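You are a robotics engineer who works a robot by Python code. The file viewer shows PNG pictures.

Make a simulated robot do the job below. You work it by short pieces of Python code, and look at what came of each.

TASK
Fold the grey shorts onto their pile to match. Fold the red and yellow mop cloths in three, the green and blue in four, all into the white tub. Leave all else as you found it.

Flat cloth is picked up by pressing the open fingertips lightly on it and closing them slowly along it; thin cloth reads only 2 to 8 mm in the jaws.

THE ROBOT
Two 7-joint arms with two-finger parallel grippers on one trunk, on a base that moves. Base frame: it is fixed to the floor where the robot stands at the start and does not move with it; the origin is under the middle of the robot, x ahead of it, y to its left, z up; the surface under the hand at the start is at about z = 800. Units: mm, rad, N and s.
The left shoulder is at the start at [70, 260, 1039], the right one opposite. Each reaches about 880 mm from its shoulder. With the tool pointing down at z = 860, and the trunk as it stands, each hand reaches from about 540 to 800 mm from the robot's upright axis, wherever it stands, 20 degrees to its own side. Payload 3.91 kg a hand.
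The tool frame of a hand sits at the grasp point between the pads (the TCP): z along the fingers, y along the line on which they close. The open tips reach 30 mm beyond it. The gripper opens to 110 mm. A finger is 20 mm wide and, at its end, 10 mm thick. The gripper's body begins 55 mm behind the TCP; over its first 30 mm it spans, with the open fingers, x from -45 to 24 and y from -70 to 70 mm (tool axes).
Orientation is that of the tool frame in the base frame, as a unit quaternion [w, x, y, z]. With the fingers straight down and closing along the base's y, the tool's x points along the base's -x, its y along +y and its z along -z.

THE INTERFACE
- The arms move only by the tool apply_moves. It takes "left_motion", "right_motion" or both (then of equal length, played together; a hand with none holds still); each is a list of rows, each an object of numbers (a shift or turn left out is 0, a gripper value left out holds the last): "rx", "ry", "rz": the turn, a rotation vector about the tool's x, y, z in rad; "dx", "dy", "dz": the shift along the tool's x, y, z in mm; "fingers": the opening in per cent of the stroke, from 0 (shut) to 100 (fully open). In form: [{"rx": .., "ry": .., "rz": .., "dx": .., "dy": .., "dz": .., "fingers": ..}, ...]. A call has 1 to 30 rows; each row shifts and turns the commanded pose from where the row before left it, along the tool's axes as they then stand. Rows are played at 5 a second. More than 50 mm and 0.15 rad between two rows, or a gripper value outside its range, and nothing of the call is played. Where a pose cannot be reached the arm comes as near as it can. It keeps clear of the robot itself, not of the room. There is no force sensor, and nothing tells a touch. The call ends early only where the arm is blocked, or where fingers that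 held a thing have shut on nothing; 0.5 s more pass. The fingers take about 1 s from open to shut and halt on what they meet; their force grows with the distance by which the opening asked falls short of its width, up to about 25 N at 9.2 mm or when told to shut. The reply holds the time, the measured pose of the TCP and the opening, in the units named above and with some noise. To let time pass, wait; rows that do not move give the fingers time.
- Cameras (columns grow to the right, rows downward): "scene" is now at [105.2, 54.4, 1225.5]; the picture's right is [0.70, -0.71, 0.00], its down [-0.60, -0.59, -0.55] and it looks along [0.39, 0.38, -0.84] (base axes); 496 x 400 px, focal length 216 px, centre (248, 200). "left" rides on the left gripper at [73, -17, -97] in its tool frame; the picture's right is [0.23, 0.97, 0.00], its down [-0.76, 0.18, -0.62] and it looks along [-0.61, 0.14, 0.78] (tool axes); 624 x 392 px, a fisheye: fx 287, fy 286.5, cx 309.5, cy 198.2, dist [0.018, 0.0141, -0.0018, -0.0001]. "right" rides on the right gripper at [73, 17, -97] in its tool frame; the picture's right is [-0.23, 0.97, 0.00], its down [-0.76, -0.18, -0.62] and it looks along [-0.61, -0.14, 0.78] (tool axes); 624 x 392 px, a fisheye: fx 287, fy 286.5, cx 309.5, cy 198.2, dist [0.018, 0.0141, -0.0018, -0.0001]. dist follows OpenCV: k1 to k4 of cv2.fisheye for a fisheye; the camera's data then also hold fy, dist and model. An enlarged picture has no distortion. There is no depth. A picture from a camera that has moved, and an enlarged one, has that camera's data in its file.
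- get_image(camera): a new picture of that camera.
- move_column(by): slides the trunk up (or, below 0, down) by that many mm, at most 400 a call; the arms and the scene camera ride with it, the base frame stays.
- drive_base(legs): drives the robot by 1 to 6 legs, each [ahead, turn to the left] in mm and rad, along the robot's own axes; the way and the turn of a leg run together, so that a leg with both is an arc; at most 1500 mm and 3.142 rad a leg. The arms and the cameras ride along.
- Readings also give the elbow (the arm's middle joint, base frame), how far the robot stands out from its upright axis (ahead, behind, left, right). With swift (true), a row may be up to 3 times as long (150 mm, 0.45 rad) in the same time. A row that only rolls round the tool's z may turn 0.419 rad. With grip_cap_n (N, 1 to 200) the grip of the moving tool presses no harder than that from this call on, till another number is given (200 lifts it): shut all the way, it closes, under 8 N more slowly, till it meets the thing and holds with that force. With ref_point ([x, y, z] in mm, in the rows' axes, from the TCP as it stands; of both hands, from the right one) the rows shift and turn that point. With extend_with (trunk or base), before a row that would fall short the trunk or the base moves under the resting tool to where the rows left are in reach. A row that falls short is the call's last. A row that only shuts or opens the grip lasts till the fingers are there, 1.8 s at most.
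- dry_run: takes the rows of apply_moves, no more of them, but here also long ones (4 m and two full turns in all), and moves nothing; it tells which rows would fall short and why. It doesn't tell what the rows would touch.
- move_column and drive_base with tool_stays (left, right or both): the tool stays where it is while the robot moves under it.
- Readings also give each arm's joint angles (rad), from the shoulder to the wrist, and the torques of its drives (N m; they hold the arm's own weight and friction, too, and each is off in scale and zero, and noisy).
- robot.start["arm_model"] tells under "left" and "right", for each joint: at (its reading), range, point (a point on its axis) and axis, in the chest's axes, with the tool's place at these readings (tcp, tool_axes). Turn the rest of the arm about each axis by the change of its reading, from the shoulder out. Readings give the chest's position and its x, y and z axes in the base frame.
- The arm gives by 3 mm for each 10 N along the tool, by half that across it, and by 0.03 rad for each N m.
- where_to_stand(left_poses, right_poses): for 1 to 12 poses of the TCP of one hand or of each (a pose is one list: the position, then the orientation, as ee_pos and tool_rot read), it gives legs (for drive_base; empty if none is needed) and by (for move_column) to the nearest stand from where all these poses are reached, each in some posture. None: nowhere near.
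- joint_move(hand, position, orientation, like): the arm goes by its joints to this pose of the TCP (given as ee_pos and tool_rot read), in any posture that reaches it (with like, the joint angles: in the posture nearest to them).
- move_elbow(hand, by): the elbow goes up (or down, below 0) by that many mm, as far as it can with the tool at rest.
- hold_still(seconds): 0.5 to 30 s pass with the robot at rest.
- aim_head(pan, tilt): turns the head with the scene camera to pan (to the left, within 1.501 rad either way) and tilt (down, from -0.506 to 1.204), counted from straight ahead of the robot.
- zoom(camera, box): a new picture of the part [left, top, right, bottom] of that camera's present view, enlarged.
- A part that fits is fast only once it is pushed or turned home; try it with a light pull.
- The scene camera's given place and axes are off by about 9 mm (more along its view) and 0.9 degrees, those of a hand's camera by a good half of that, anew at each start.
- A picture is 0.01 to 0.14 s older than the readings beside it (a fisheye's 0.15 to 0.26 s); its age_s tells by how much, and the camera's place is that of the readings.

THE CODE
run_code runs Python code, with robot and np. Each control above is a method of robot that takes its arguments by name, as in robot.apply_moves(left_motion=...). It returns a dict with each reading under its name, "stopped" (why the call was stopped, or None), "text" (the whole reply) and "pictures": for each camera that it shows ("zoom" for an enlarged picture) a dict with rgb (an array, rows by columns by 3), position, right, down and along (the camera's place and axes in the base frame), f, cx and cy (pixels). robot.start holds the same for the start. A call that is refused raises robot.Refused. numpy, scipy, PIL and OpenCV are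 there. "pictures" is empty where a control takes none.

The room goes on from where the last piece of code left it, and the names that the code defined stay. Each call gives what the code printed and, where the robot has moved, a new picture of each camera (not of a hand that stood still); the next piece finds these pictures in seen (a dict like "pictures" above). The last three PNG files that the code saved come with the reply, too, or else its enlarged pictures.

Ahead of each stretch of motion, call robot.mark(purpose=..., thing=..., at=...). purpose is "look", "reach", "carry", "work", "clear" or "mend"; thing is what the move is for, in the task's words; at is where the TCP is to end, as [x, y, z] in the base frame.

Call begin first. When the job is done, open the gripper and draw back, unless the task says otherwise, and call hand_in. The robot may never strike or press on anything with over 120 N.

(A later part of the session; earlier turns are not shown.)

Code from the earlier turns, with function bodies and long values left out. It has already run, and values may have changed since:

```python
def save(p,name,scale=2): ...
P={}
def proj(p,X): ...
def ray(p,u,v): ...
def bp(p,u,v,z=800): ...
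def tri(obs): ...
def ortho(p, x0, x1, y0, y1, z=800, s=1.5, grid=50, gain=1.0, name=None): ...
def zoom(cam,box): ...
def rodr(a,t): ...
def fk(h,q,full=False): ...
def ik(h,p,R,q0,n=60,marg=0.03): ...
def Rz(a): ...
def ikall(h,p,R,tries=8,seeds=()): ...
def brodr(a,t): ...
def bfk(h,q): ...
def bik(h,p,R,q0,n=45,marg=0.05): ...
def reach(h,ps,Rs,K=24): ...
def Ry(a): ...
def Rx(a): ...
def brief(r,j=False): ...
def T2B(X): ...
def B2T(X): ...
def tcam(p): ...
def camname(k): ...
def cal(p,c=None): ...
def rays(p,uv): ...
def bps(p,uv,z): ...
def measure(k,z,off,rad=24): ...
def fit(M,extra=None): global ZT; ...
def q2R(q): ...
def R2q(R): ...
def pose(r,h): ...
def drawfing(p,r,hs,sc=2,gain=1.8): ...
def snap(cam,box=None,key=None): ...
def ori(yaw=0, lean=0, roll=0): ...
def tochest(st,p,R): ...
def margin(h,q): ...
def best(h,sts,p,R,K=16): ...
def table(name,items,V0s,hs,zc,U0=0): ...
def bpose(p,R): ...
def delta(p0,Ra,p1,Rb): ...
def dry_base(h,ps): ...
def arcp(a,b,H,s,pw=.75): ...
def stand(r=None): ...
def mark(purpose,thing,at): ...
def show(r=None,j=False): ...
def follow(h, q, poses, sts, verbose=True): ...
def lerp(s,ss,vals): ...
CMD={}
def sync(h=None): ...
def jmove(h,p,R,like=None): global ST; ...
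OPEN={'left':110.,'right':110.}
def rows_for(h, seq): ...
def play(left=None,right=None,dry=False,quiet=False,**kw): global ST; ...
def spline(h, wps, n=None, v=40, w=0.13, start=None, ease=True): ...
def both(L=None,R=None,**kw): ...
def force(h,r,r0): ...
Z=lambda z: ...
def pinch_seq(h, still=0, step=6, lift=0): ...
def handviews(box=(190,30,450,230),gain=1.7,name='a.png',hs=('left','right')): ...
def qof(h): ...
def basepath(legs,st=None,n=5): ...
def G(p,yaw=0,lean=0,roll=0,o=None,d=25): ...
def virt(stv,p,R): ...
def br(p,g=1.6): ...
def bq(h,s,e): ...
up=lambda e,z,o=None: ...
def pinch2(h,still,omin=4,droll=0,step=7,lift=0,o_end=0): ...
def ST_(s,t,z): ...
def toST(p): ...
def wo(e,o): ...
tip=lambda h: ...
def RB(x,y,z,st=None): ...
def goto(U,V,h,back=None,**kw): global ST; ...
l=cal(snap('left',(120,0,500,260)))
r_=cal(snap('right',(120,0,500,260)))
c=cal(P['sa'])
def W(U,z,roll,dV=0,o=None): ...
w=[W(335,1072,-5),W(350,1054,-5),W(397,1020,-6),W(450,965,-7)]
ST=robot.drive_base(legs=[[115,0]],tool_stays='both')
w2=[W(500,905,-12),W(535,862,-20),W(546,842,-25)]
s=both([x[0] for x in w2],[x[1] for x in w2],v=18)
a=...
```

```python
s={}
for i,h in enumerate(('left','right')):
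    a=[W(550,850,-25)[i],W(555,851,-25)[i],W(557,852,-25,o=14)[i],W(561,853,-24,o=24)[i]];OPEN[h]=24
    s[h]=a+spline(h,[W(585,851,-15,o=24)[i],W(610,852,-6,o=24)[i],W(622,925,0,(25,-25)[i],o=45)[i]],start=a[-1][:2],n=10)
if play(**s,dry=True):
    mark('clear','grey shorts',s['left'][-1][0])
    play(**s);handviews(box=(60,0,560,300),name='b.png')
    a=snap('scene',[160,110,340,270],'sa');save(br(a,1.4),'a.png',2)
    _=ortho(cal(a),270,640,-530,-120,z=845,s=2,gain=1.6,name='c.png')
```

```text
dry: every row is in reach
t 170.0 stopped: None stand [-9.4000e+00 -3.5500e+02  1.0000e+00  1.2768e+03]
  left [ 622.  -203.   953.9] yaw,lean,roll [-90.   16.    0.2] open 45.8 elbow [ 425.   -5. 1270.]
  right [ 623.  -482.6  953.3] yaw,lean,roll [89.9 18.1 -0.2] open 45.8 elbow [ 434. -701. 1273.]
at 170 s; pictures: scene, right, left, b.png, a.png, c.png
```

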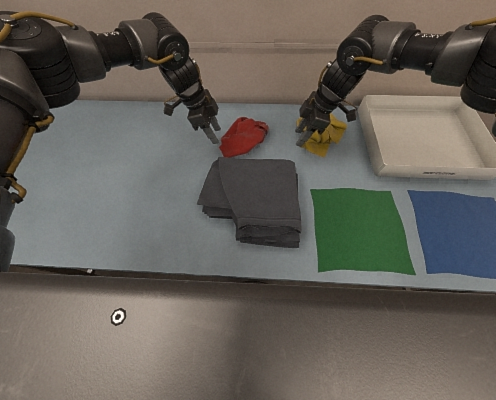

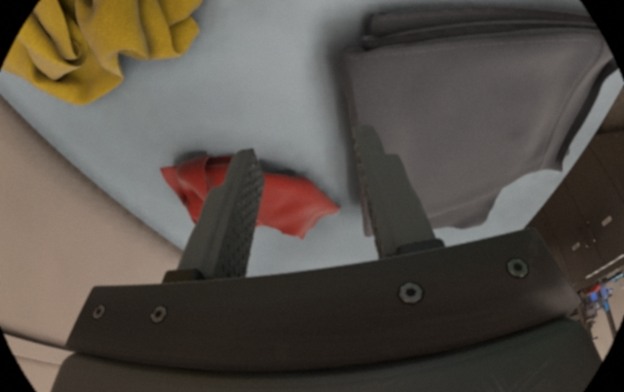

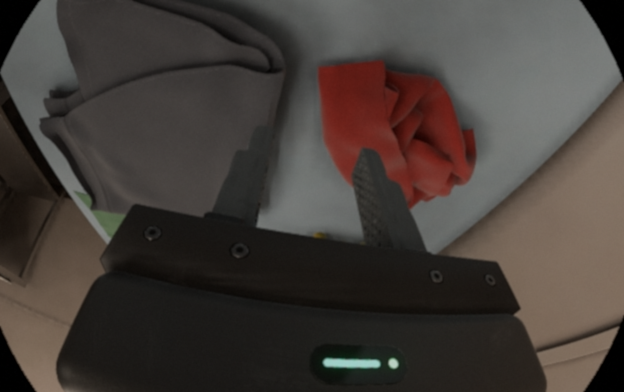

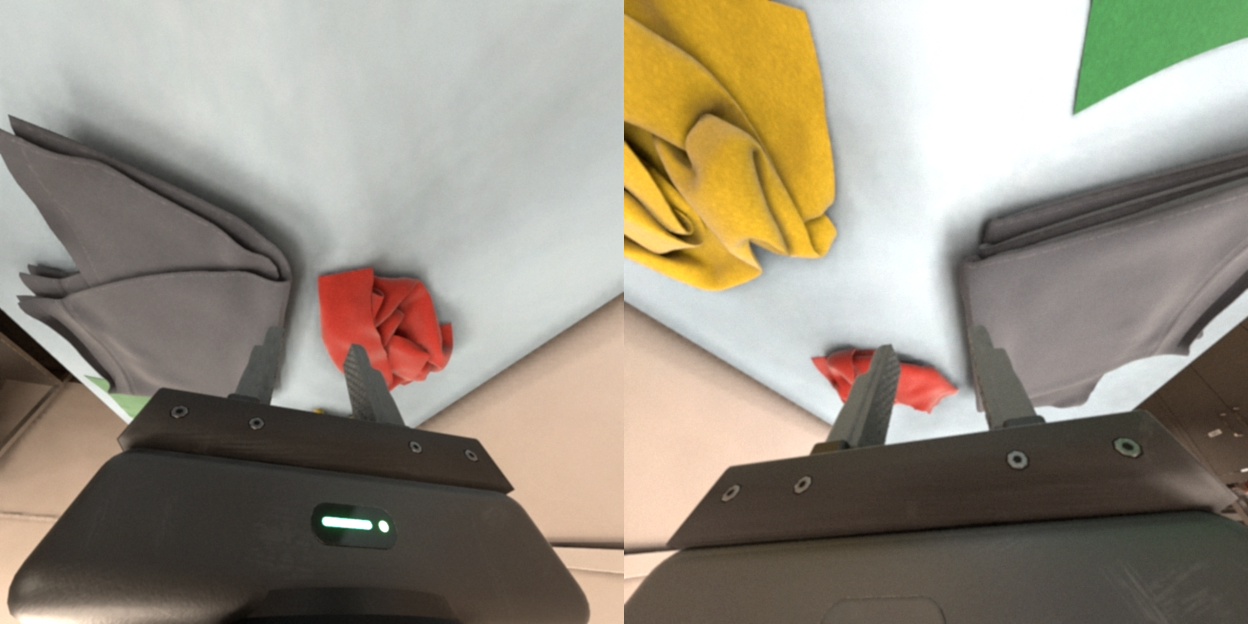

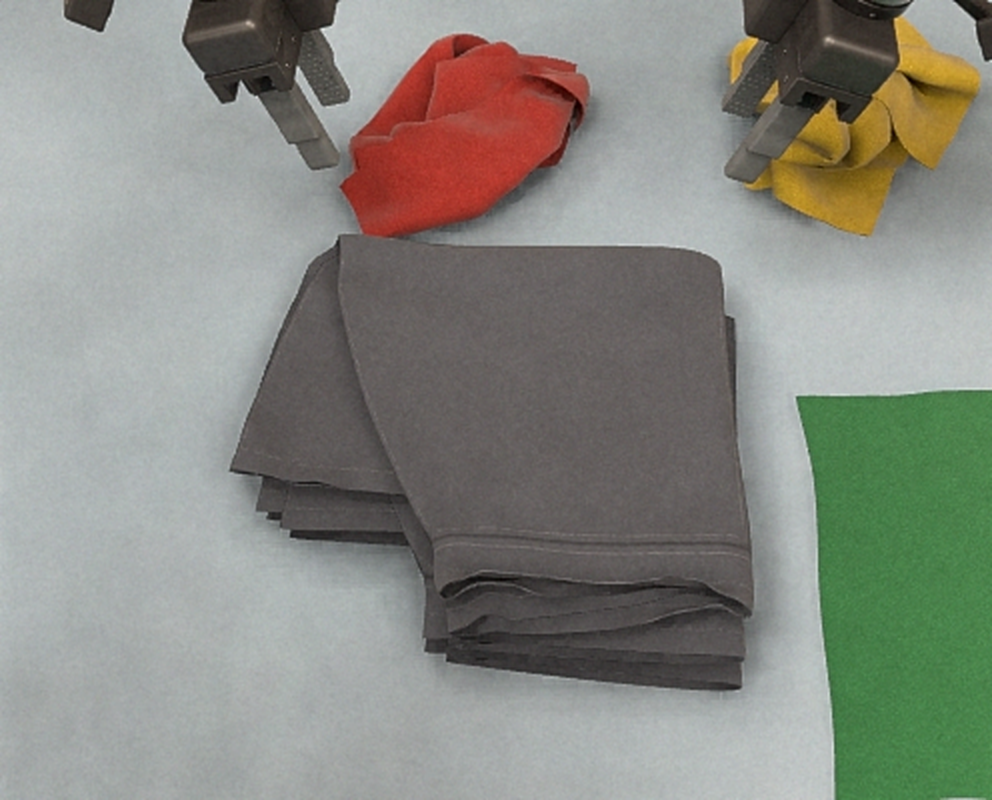

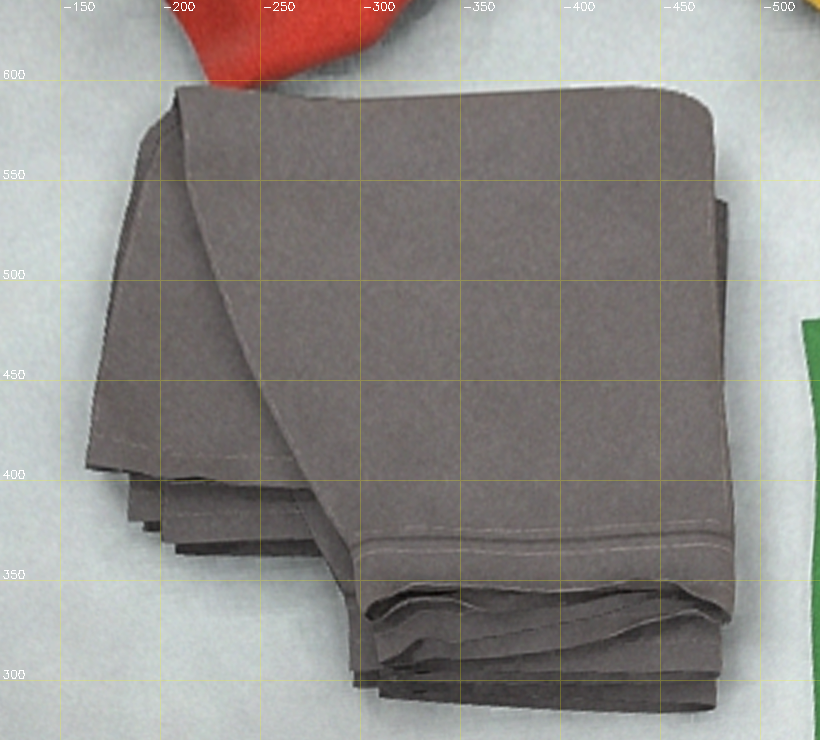

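```python
l=snap('left',(20,70,150,230));r_=snap('right',(500,0,624,200));save(np.concatenate([br(l,2),br(r_,2)],1),'a.png',1)
b=snap('left',(295,30,500,235),'lr');save(br(b,1.9),'b.png',2)
c=snap('scene',[210,108,280,165],'sr');save(br(c,1.4),'c.png',2)
```

```text
at 170 s; pictures: a.png, b.png, c.png
```

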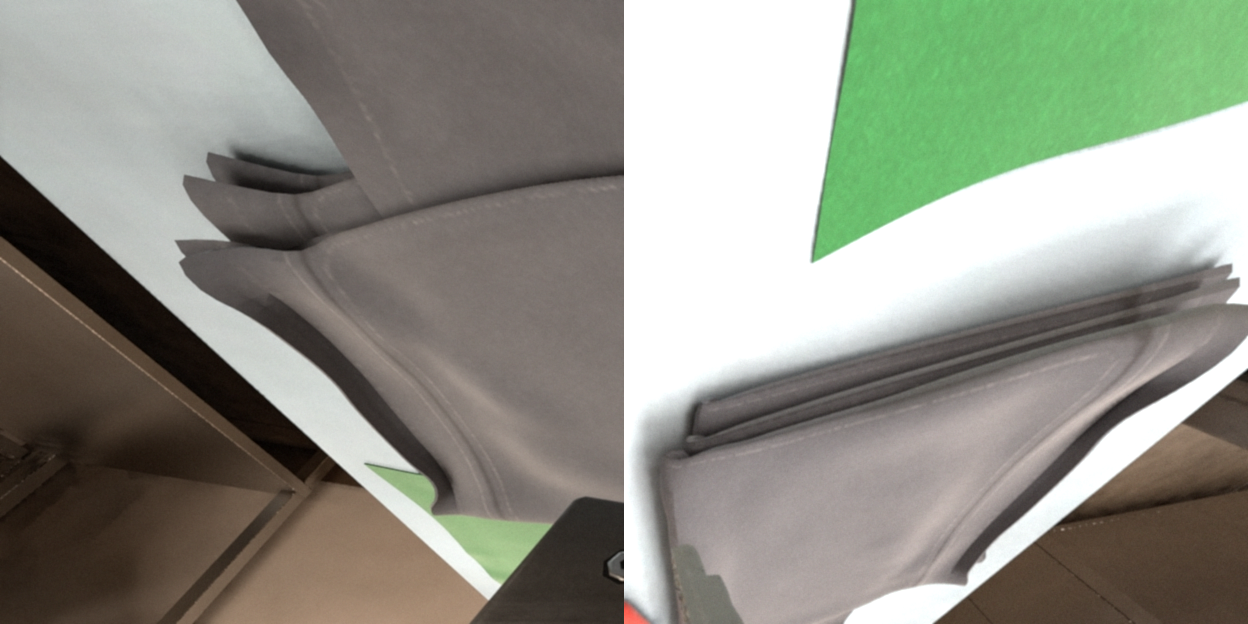

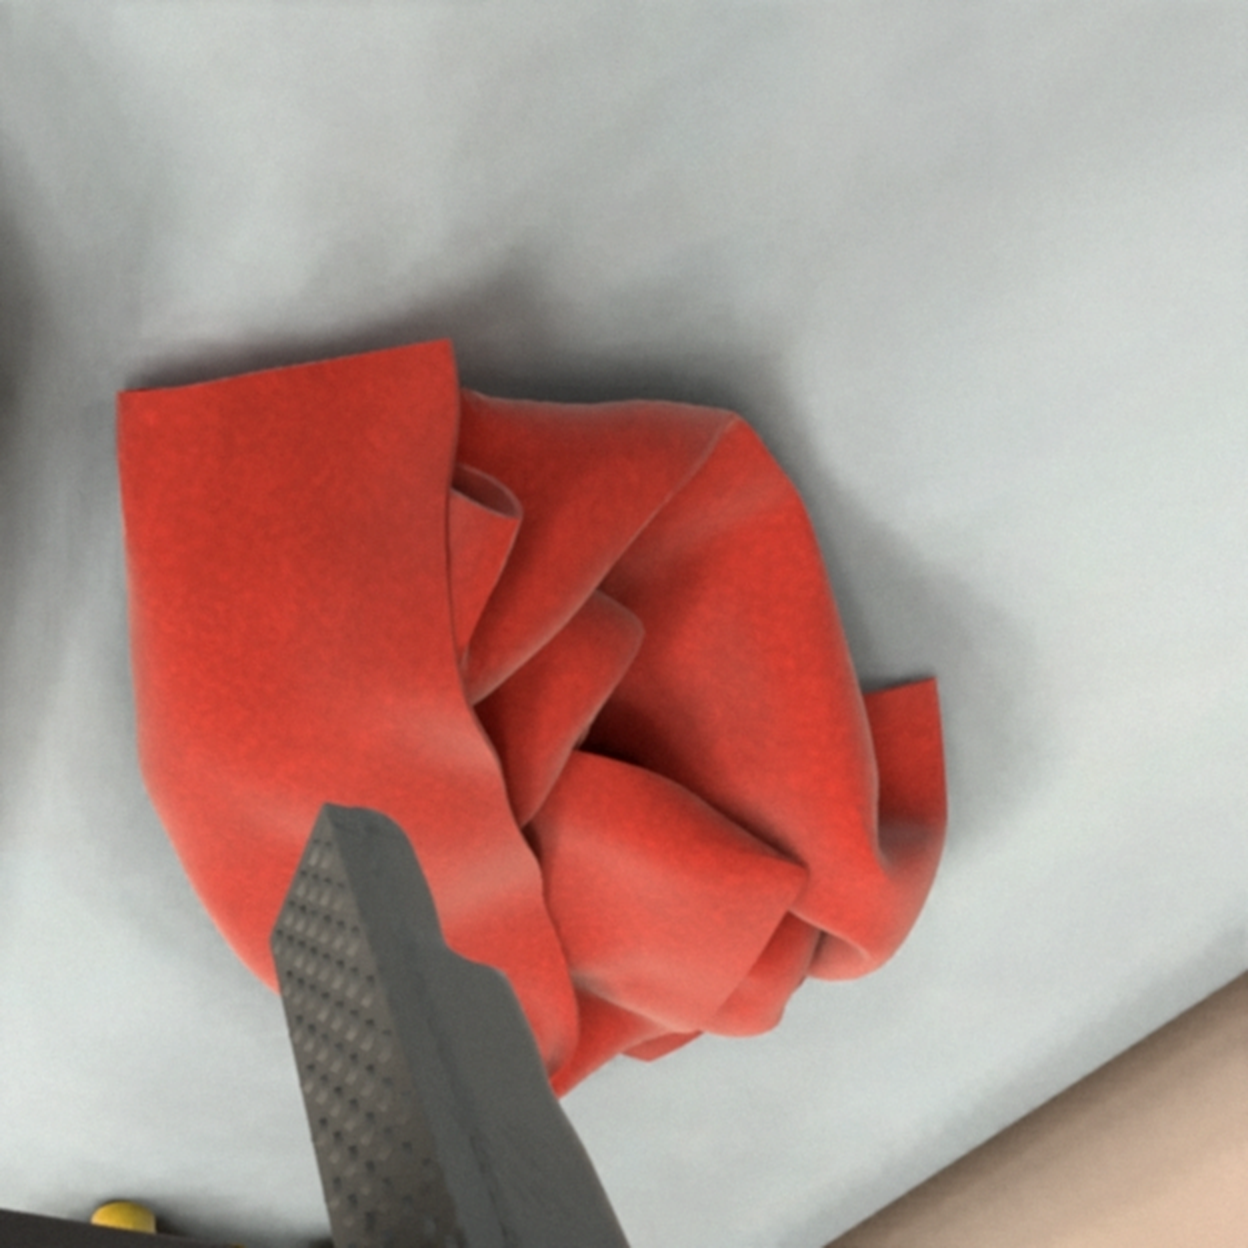

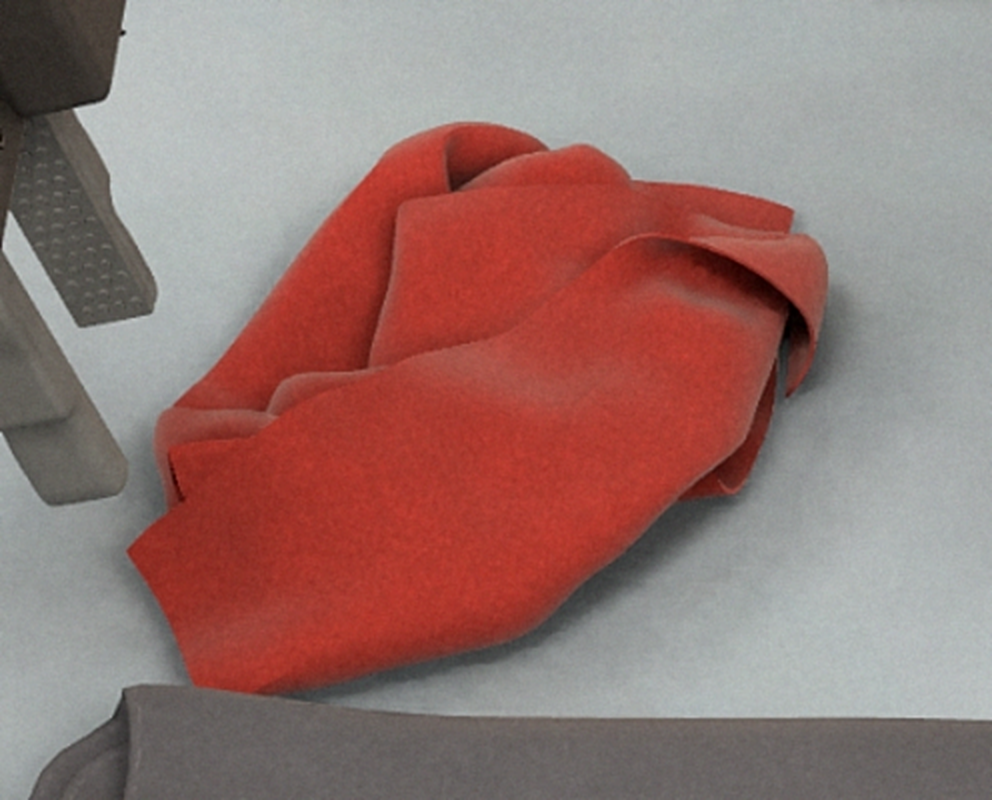

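```python
d=snap('right',(150,130,260,230),'rr');save(br(d,1.3),'a.png',2)
l=cal(l);r_=cal(r_);L=cal(P['lr']);S_=cal(P['sr'])
print('A',tri([(L,450/2,340/2),(S_,128/2,550/2)]))
print('far corner',tri([(L,650/2,1060/2),(S_,794/2,211/2)]))
print('top tip',tri([(L,806/2,870/2),(S_,400/2,205/2)]))
sa=cal(P['sa'])
print('band L corner',tri([(l,180,262),(sa,443/2,597/2)]))
print('band R',tri([(l,436,512),(sa,752/2,612/2)]))
print('band top',tri([(l,432,482),(sa,690/2,582/2)]))
print('pile L corner',tri([(l,185,177),(sa,425/2,638/2)]))
```

```text
A (array([ 672.82310855, -194.96507491,  808.73590231]), [array([-1.8, -4.1]), array([ 1.5, -2.1])])
far corner (array([ 823.9283454 , -374.01707385,  796.00425999]), [array([-1.5, -1.6]), array([ 0.3, -2.2])])
top tip (array([ 779.1117915 , -261.99567531,  835.57832932]), [array([-2.6, -2.7]), array([ 0.4, -2.7])])
band L corner (array([ 327.29101793, -305.18523781,  850.8308456 ]), [array([1.9, 1.4]), array([-0.4,  0.2])])
band R (array([ 329.35551557, -485.18653609,  847.7100307 ]), [array([1.1, 1.1]), array([-0.5,  0.5])])
band top (array([ 344.87238098, -448.88803327,  848.10867937]), [array([2.8, 2.6]), array([-1.2,  1.1])])
pile L corner (array([ 312.50395669, -293.68143251,  817.42590717]), [array([1.4, 1.1]), array([-0.3,  0.2])])
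at 170 s; pictures: a.png
```

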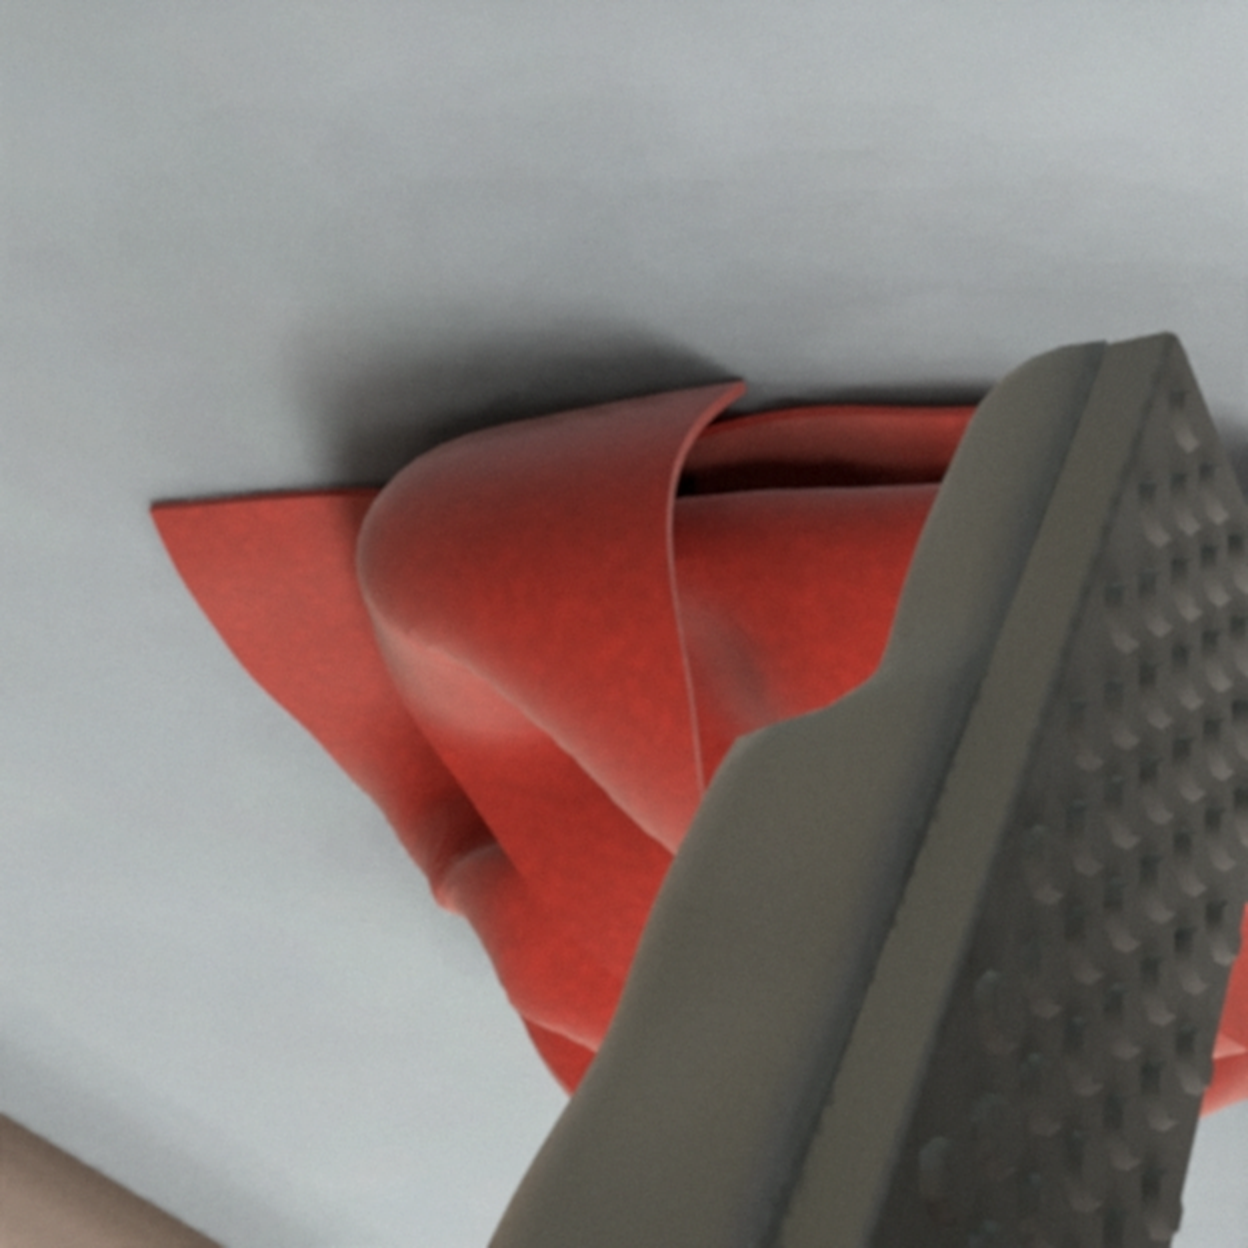

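```python
s=spline('left',[G((668,-195,860),-15,18,-12,34,d=30)],w=.14)
if play(left=s,dry=True):
    mark('reach','red mop cloth: free corner',s[-1][0])
    play(left=s);show(j=True)
    a=snap('left',[210,20,410,180],'la');save(br(a,1.9),'a.png',2)
```

```text
dry: every row is in reach
t 172.9 stopped: None stand [-9.3000e+00 -3.5490e+02  1.0000e+00  1.2763e+03]
  left [ 660.6 -186.3  887.6] yaw,lean,roll [-15.   17.9 -12.1] open 33.8 elbow [ 407.   17. 1184.]
  right [ 623.  -482.7  953.2] yaw,lean,roll [89.9 18.1 -0.2] open 45.8 elbow [ 434. -701. 1273.]
t 172.9 stopped: None stand [-9.3000e+00 -3.5490e+02  1.0000e+00  1.2763e+03]
  left [ 660.6 -186.3  887.6] yaw,lean,roll [-15.   17.9 -12.1] open 33.8 elbow [ 407.   17. 1184.]
     q [1.314, 0.36, -1.562, 1.072, -1.009, -0.099, 1.967] tau [25.4, 0.58, 8.06, 1.32, 0.78, -0.01, 0.03]
  right [ 623.  -482.7  953.2] yaw,lean,roll [89.9 18.1 -0.2] open 45.8 elbow [ 434. -701. 1273.]
     q [1.588, 0.33, -1.904, 1.203, -1.007, 0.318, 0.969] tau [26.02, -0.9, 6.33, -0.47, 0.5, 0.15, -0.15]
at 173 s; pictures: scene, left, a.png
```

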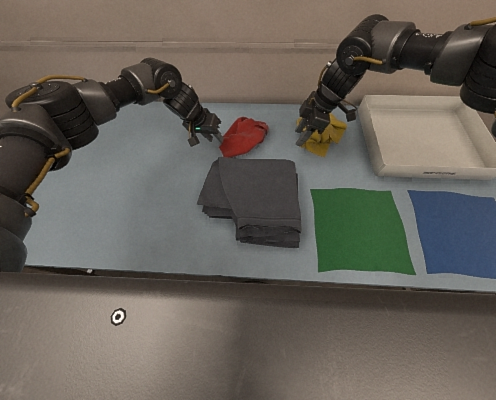

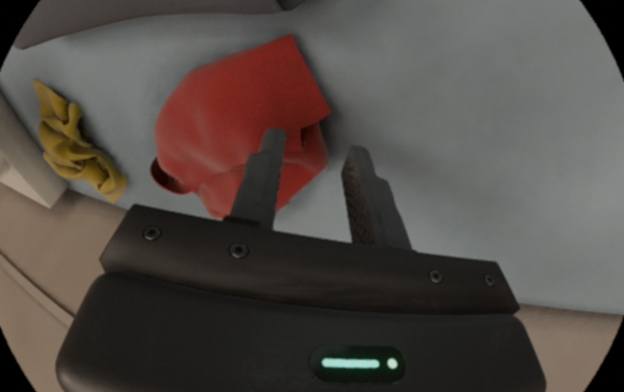

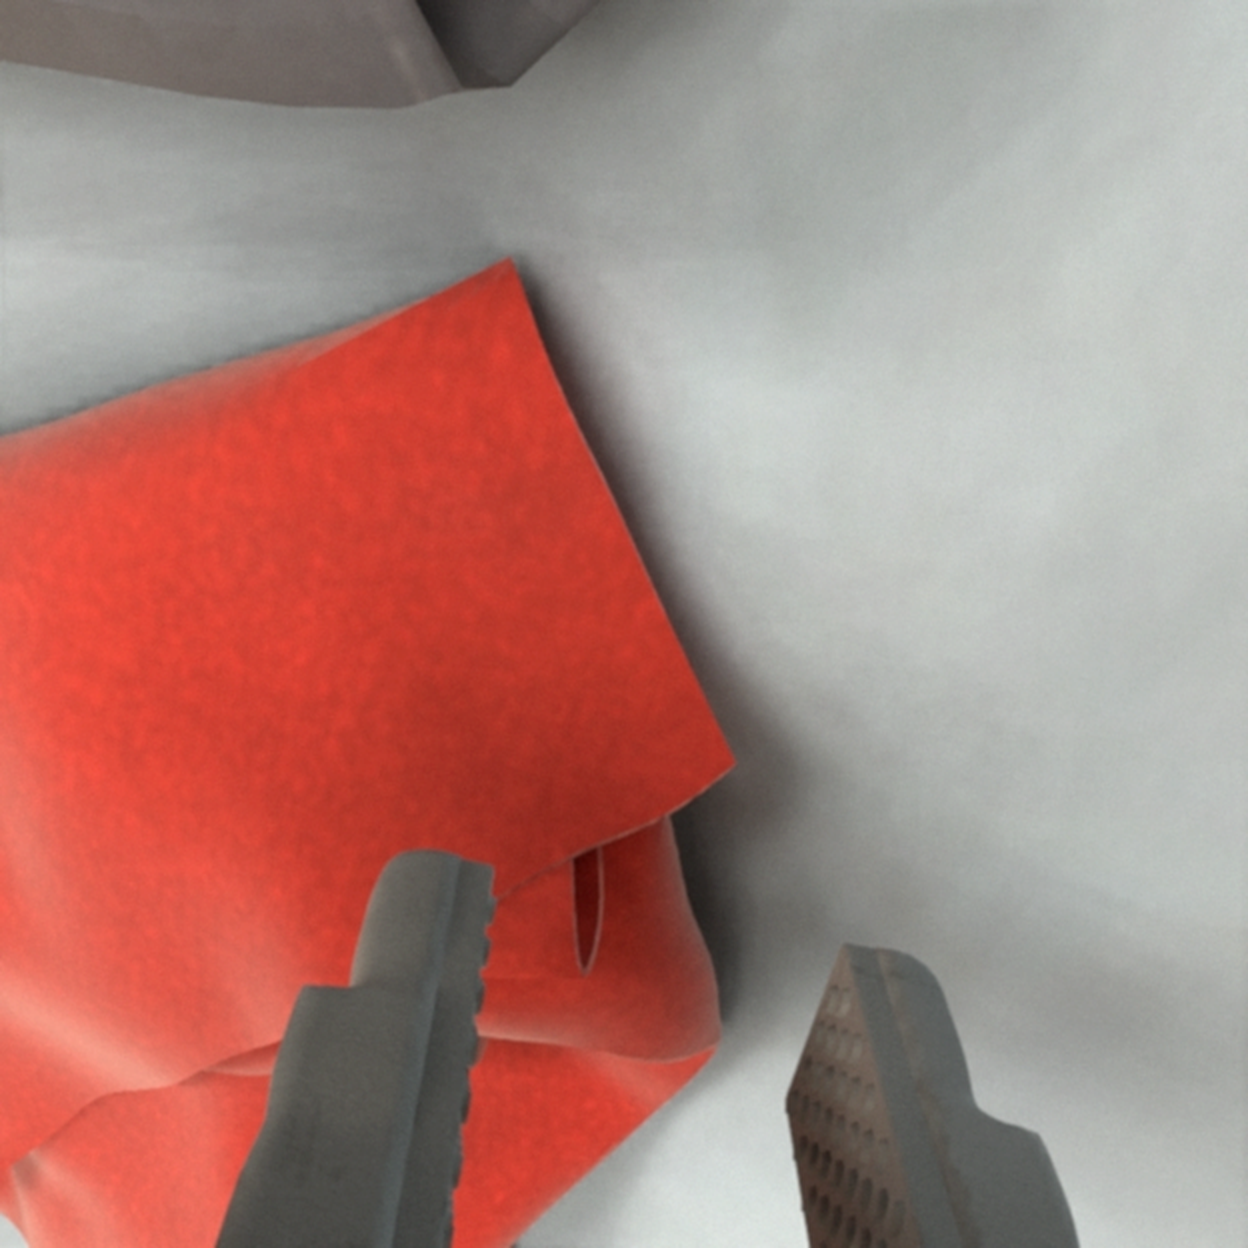

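```python
A2=cal(P['la'])
print('A',tri([(L,450/2,340/2),(S_,128/2,550/2),(A2,735/2,764/2)]),tri([(L,450/2,340/2),(A2,735/2,764/2)]))
print('fold tip',tri([(L,120/2,392/2),(A2,512/2,259/2)]))
print('loop end',tri([(L,518/2,516/2),(A2,586/2,972/2)]))
print('ridge tip',tri([(L,735/2,414/2),(A2,718/2,1045/2)]))
print('edge pts',[np.round(bp(A2,u/2,v/2,z)) for u,v,z in[(600,850,814),(500,897,816),(668,820,802),(700,950,802)]],[np.round(bp(L,u/2,v/2,803)) for u,v in[(470,393),(560,404)]])
b=snap('scene',[214,130,244,160]);save(br(b,1.4),'a.png',2)
_=ortho(A2,610,740,-280,-160,z=810,s=6,grid=10,gain=1.8,name='b.png')
```

```text
A (array([ 673.00182016, -195.07385114,  809.59667381]), [array([-1.2, -2.3]), array([ 1.5, -3.4]), array([ 2.3, -4.7])]) (array([ 673.31284916, -195.18695683,  811.01505885]), [array([0. , 0.4]), array([ 0.4, -0.2])])
fold tip (array([ 625.55950883, -224.28824426,  797.12221918]), [array([0.1, 0.6]), array([ 0.8, -0.6])])
loop end (array([ 687.93456194, -207.32391555,  835.75736148]), [array([-0. ,  0.3]), array([ 0.3, -0.1])])
ridge tip (array([ 726.75837122, -196.66679411,  805.86155796]), [array([-0.1,  1.5]), array([ 1.4, -0.6])])
edge pts [array([ 687., -212.,  814.]), array([ 696., -226.,  816.]), array([ 690., -206.,  802.]), array([ 712., -201.,  802.])] [array([ 683., -206.,  803.]), array([ 699., -203.,  803.])]
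at 173 s; pictures: a.png, b.png
```

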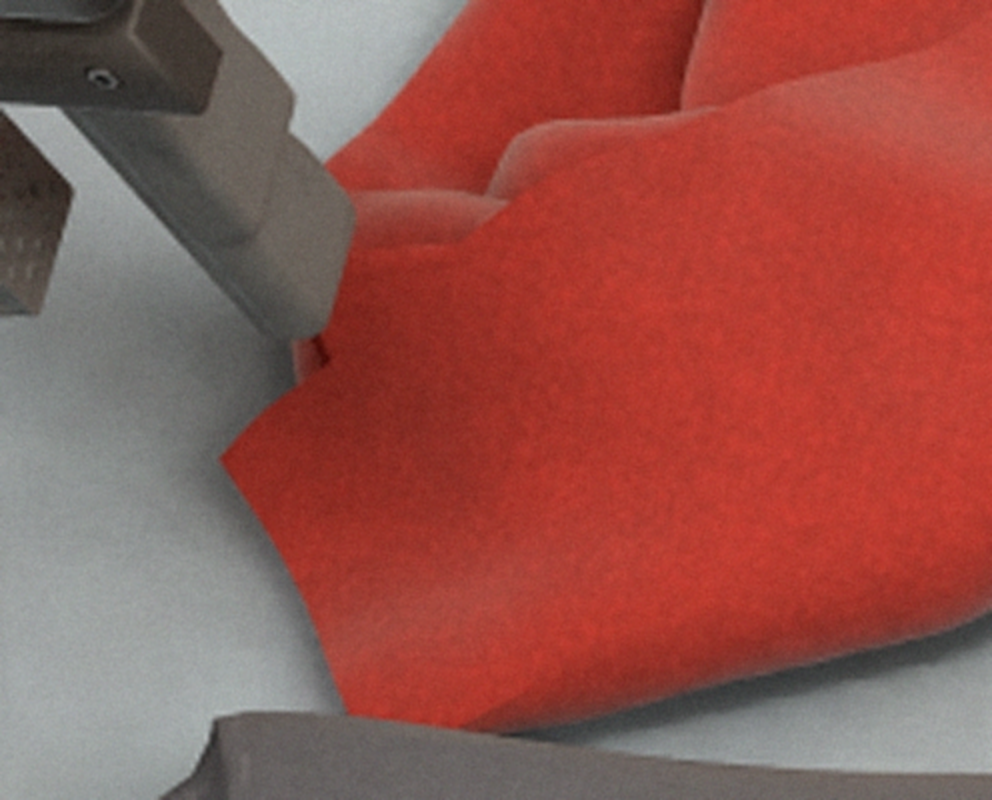

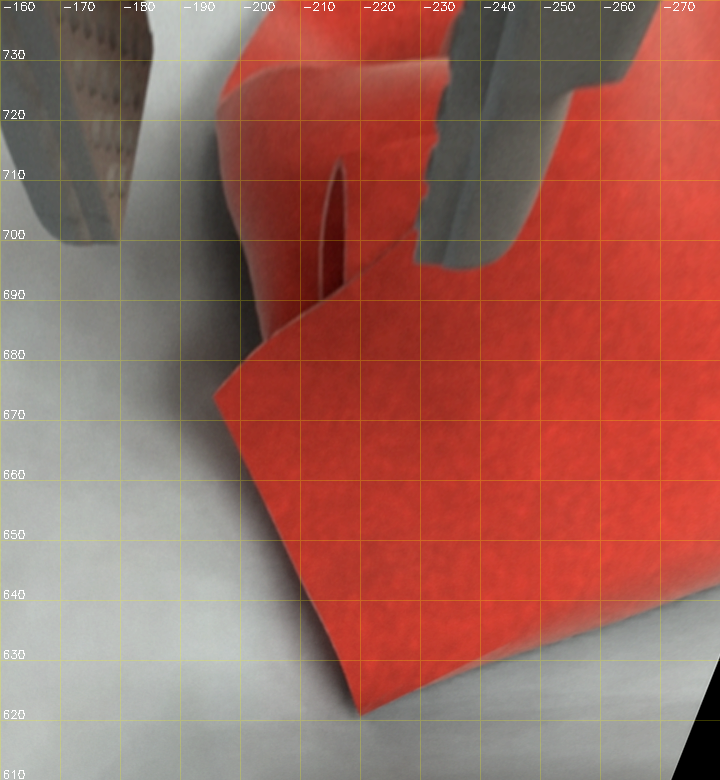

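```python
def PAD(p,R,o,sg):
    # TCP for the tip edge of the pad on side sg (+1: tool +y) at p
    return (np.array(p,float)-30*R[:,2]-sg*o/2*R[:,1],R,o)
R=ori(-15,10,-42)
s=spline('left',[PAD((675,-176,822),R,28,1),PAD((673,-184,806.5),R,28,1),PAD((669,-199,806.5),R,28,1),PAD((667,-207,809),R,28,1)],v=12,w=.12)
if play(left=s,dry=True):
    play(left=s);print(CMD['left'][0])
    a=snap('left',[230,50,410,200],'la');save(br(a,1.9),'a.png',1.5)
    b=snap('scene',[200,120,250,165]);save(br(b,1.4),'b.png',2)
```

```text
dry: every row is in reach
t 176.0 stopped: None stand [-9.4000e+00 -3.5500e+02  1.0000e+00  1.2772e+03]
  left [ 665.  -196.   840.4] yaw,lean,roll [-14.8   9.9 -42.1] open 27.6 elbow [ 409.  -62. 1141.]
  right [ 622.9 -482.9  953.3] yaw,lean,roll [89.9 18.1 -0.2] open 45.8 elbow [ 434. -701. 1273.]
[ 664.39188257 -196.60587563  840.32347206]
at 176 s; pictures: scene, left, a.png, b.png
```

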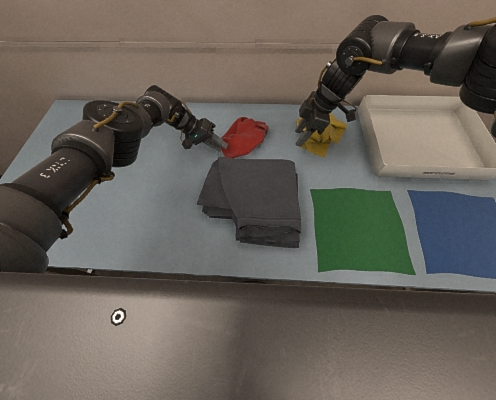

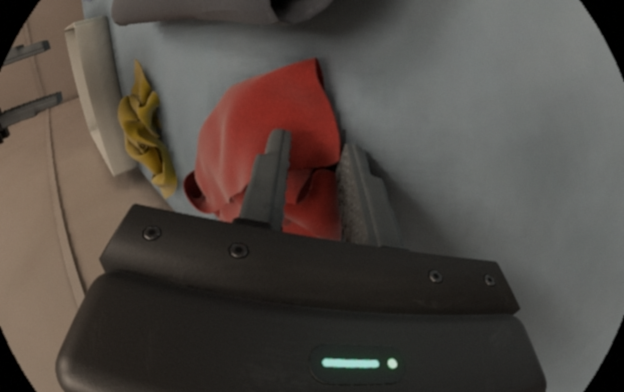

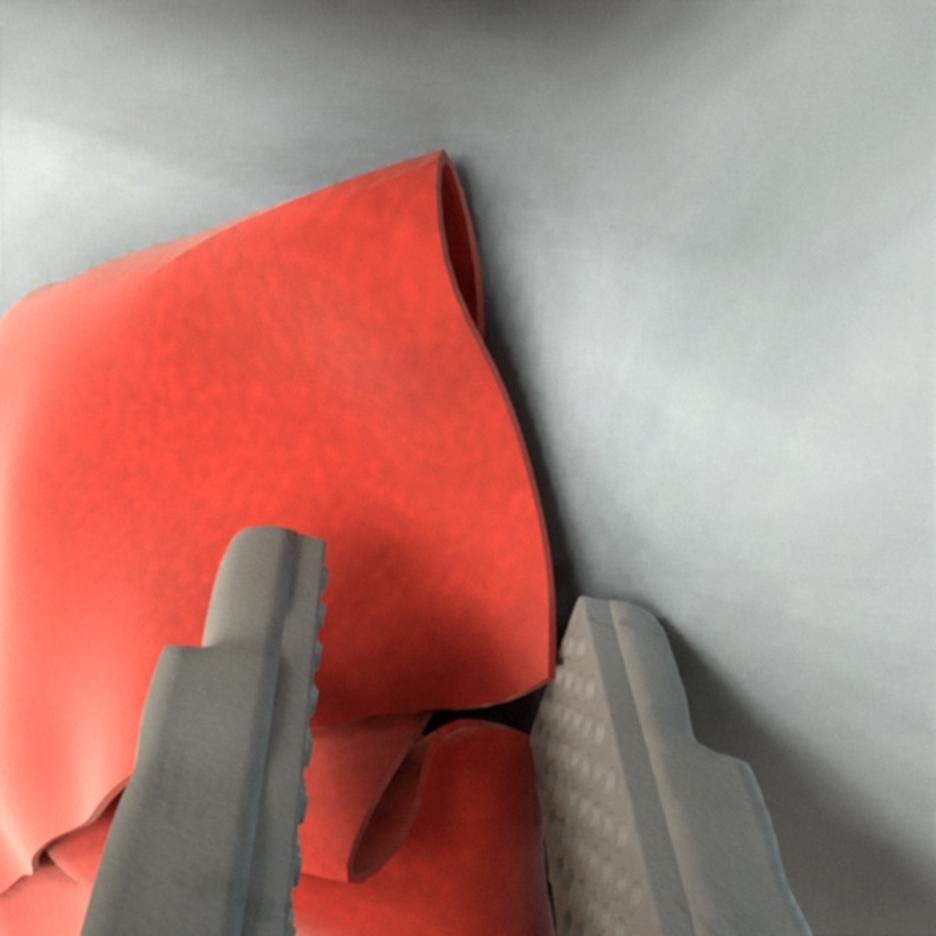

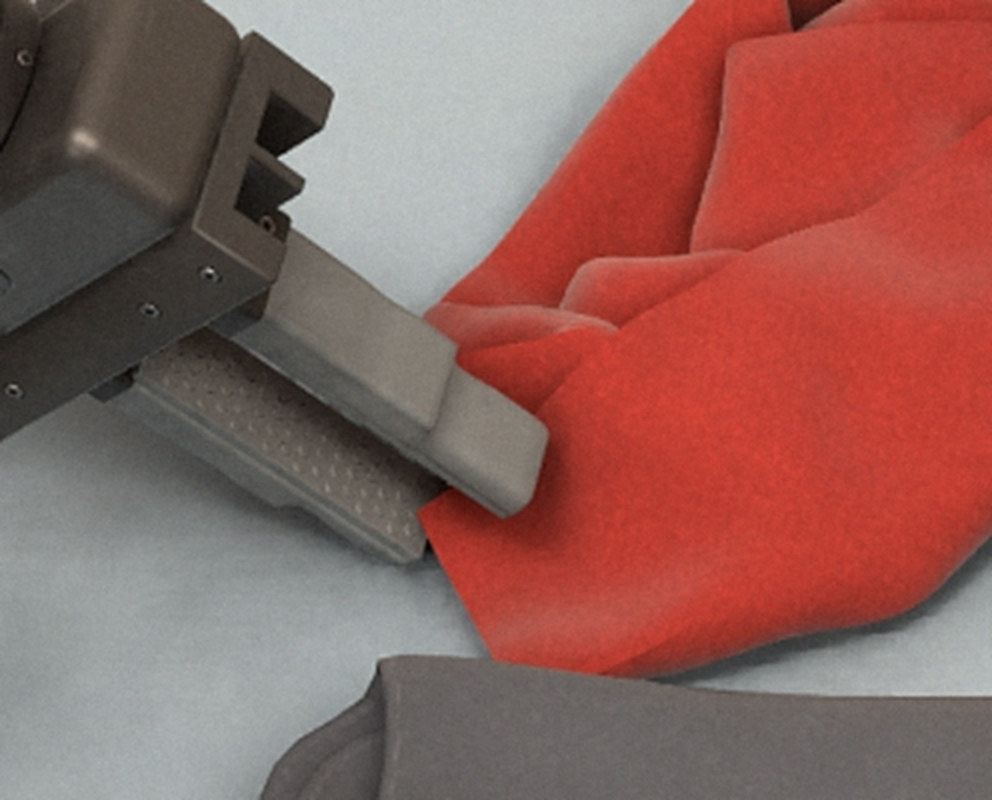

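```python
R1=ori(-15,10,-24)
s=spline('left',[PAD((668,-207,807.5),R1,28,1)],n=3,ease=False)
e=s[-1];upad=e[0]+30*R1[:,2]-14*R1[:,1];print(upad)
for o,rl in((22,-26),(16,-29),(10,-32),(5,-34),(0,-34),(0,-34)):
    x=PAD(upad,ori(-15,10,rl),max(o,3),-1);s.append((x[0],x[1],o))
play(left=s)
a=snap('left',[230,50,410,200],'la')
g=tip('left')
if ST['left_opening']>0.8:
    mark('carry','red mop cloth',g+Z(90))
    play(left=spline('left',[G(g+[2,4,25],-15,10,-30,d=30),G(g+[5,10,70],-25,12,-20,d=30)],v=20))
b=snap('left',[180,0,460,230],'la');save(np.concatenate([br(a,1.9),br(b,1.9)],1),'a.png',1)
b=snap('scene',[190,95,280,170]);save(br(b,1.4),'b.png',2)
```

```text
[ 661.37959704 -231.70768023  818.88862601]
t 178.1 stopped: None stand [-9.5000e+00 -3.5490e+02  1.0000e+00  1.2772e+03]
  left [ 660.9 -212.7  842.8] yaw,lean,roll [-14.8  10.  -34. ] open 0.7 elbow [ 415.  -51. 1164.]
  right [ 622.9 -482.6  953.3] yaw,lean,roll [89.9 18.1 -0.2] open 45.8 elbow [ 434. -701. 1273.]
at 178 s; pictures: scene, left, a.png, b.png
```

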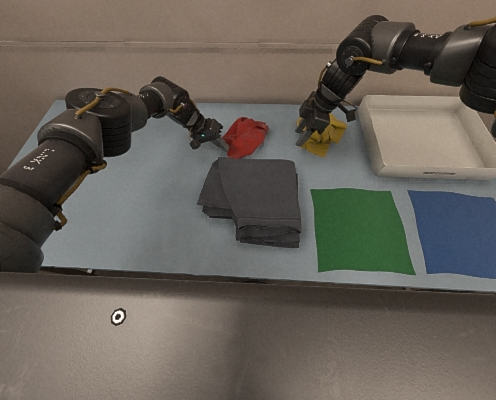

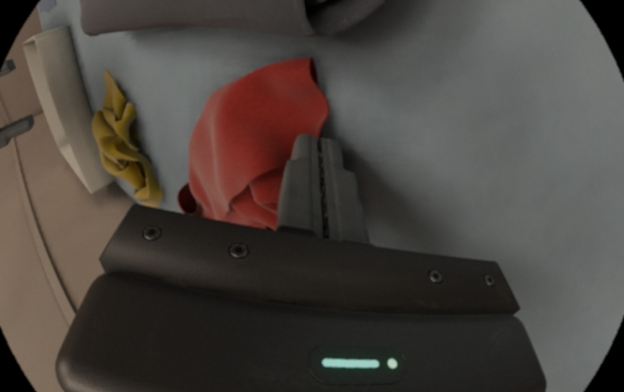

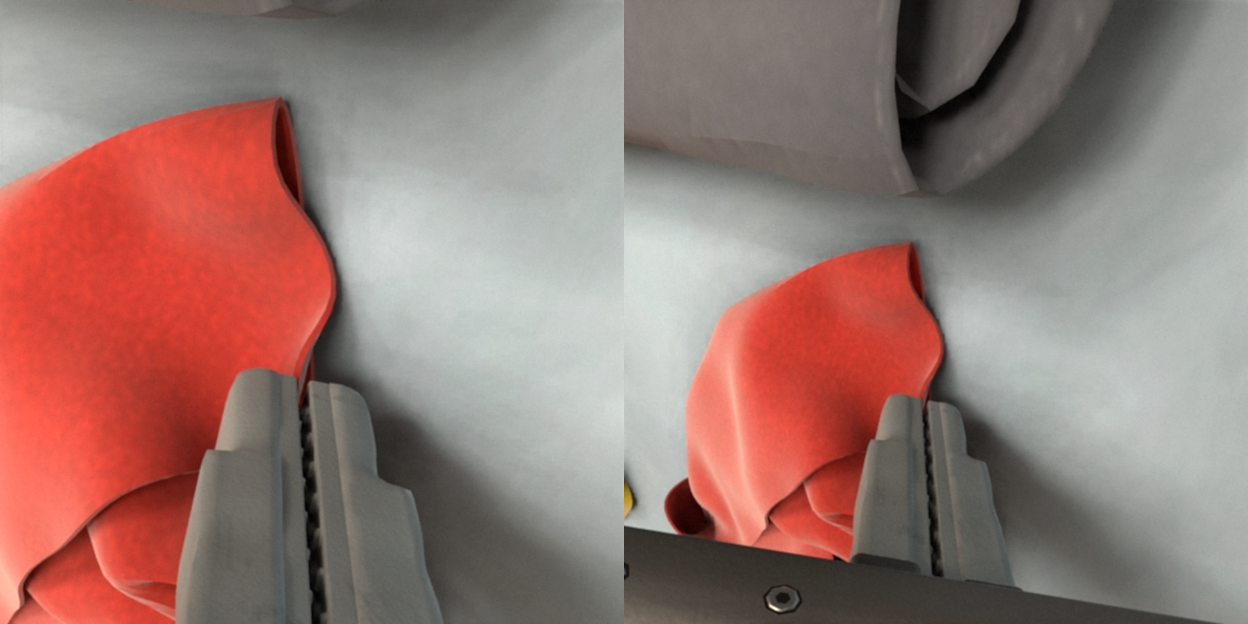

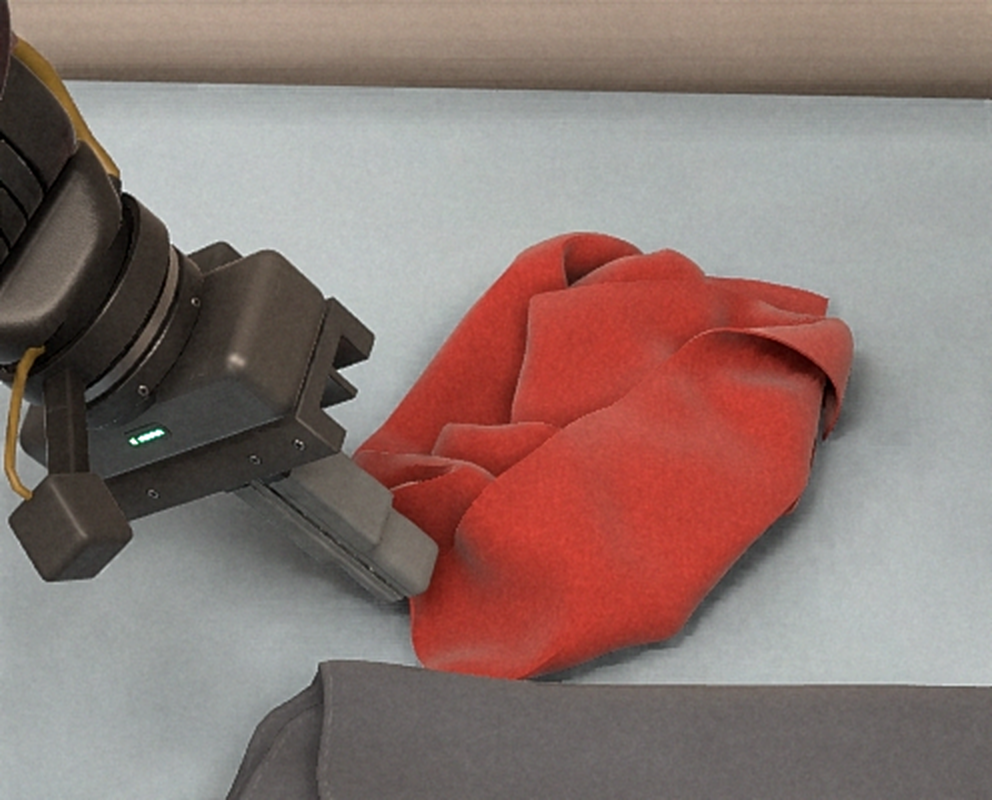

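```python
mark('carry','red mop cloth',g+Z(90))
play(left=spline('left',[G(g+[2,2,25],-15,10,-30,d=30),G(g+[5,5,65],-25,12,-20,d=30)],v=20))
b=snap('left',[180,0,460,230],'la');save(br(b,1.9),'a.png',1.5)
b=snap('scene',[190,85,290,170]);save(br(b,1.4),'b.png',2)
```

```text
t 179.6 stopped: None stand [-9.3000e+00 -3.5510e+02  1.0000e+00  1.2772e+03]
  left [ 665.4 -212.9  910.7] yaw,lean,roll [-24.8  12.1 -19.8] open 0.7 elbow [ 428.  -37. 1233.]
  right [ 623.  -482.8  953.2] yaw,lean,roll [89.9 18.1 -0.2] open 45.8 elbow [ 434. -701. 1273.]
at 180 s; pictures: scene, left, a.png, b.png
```

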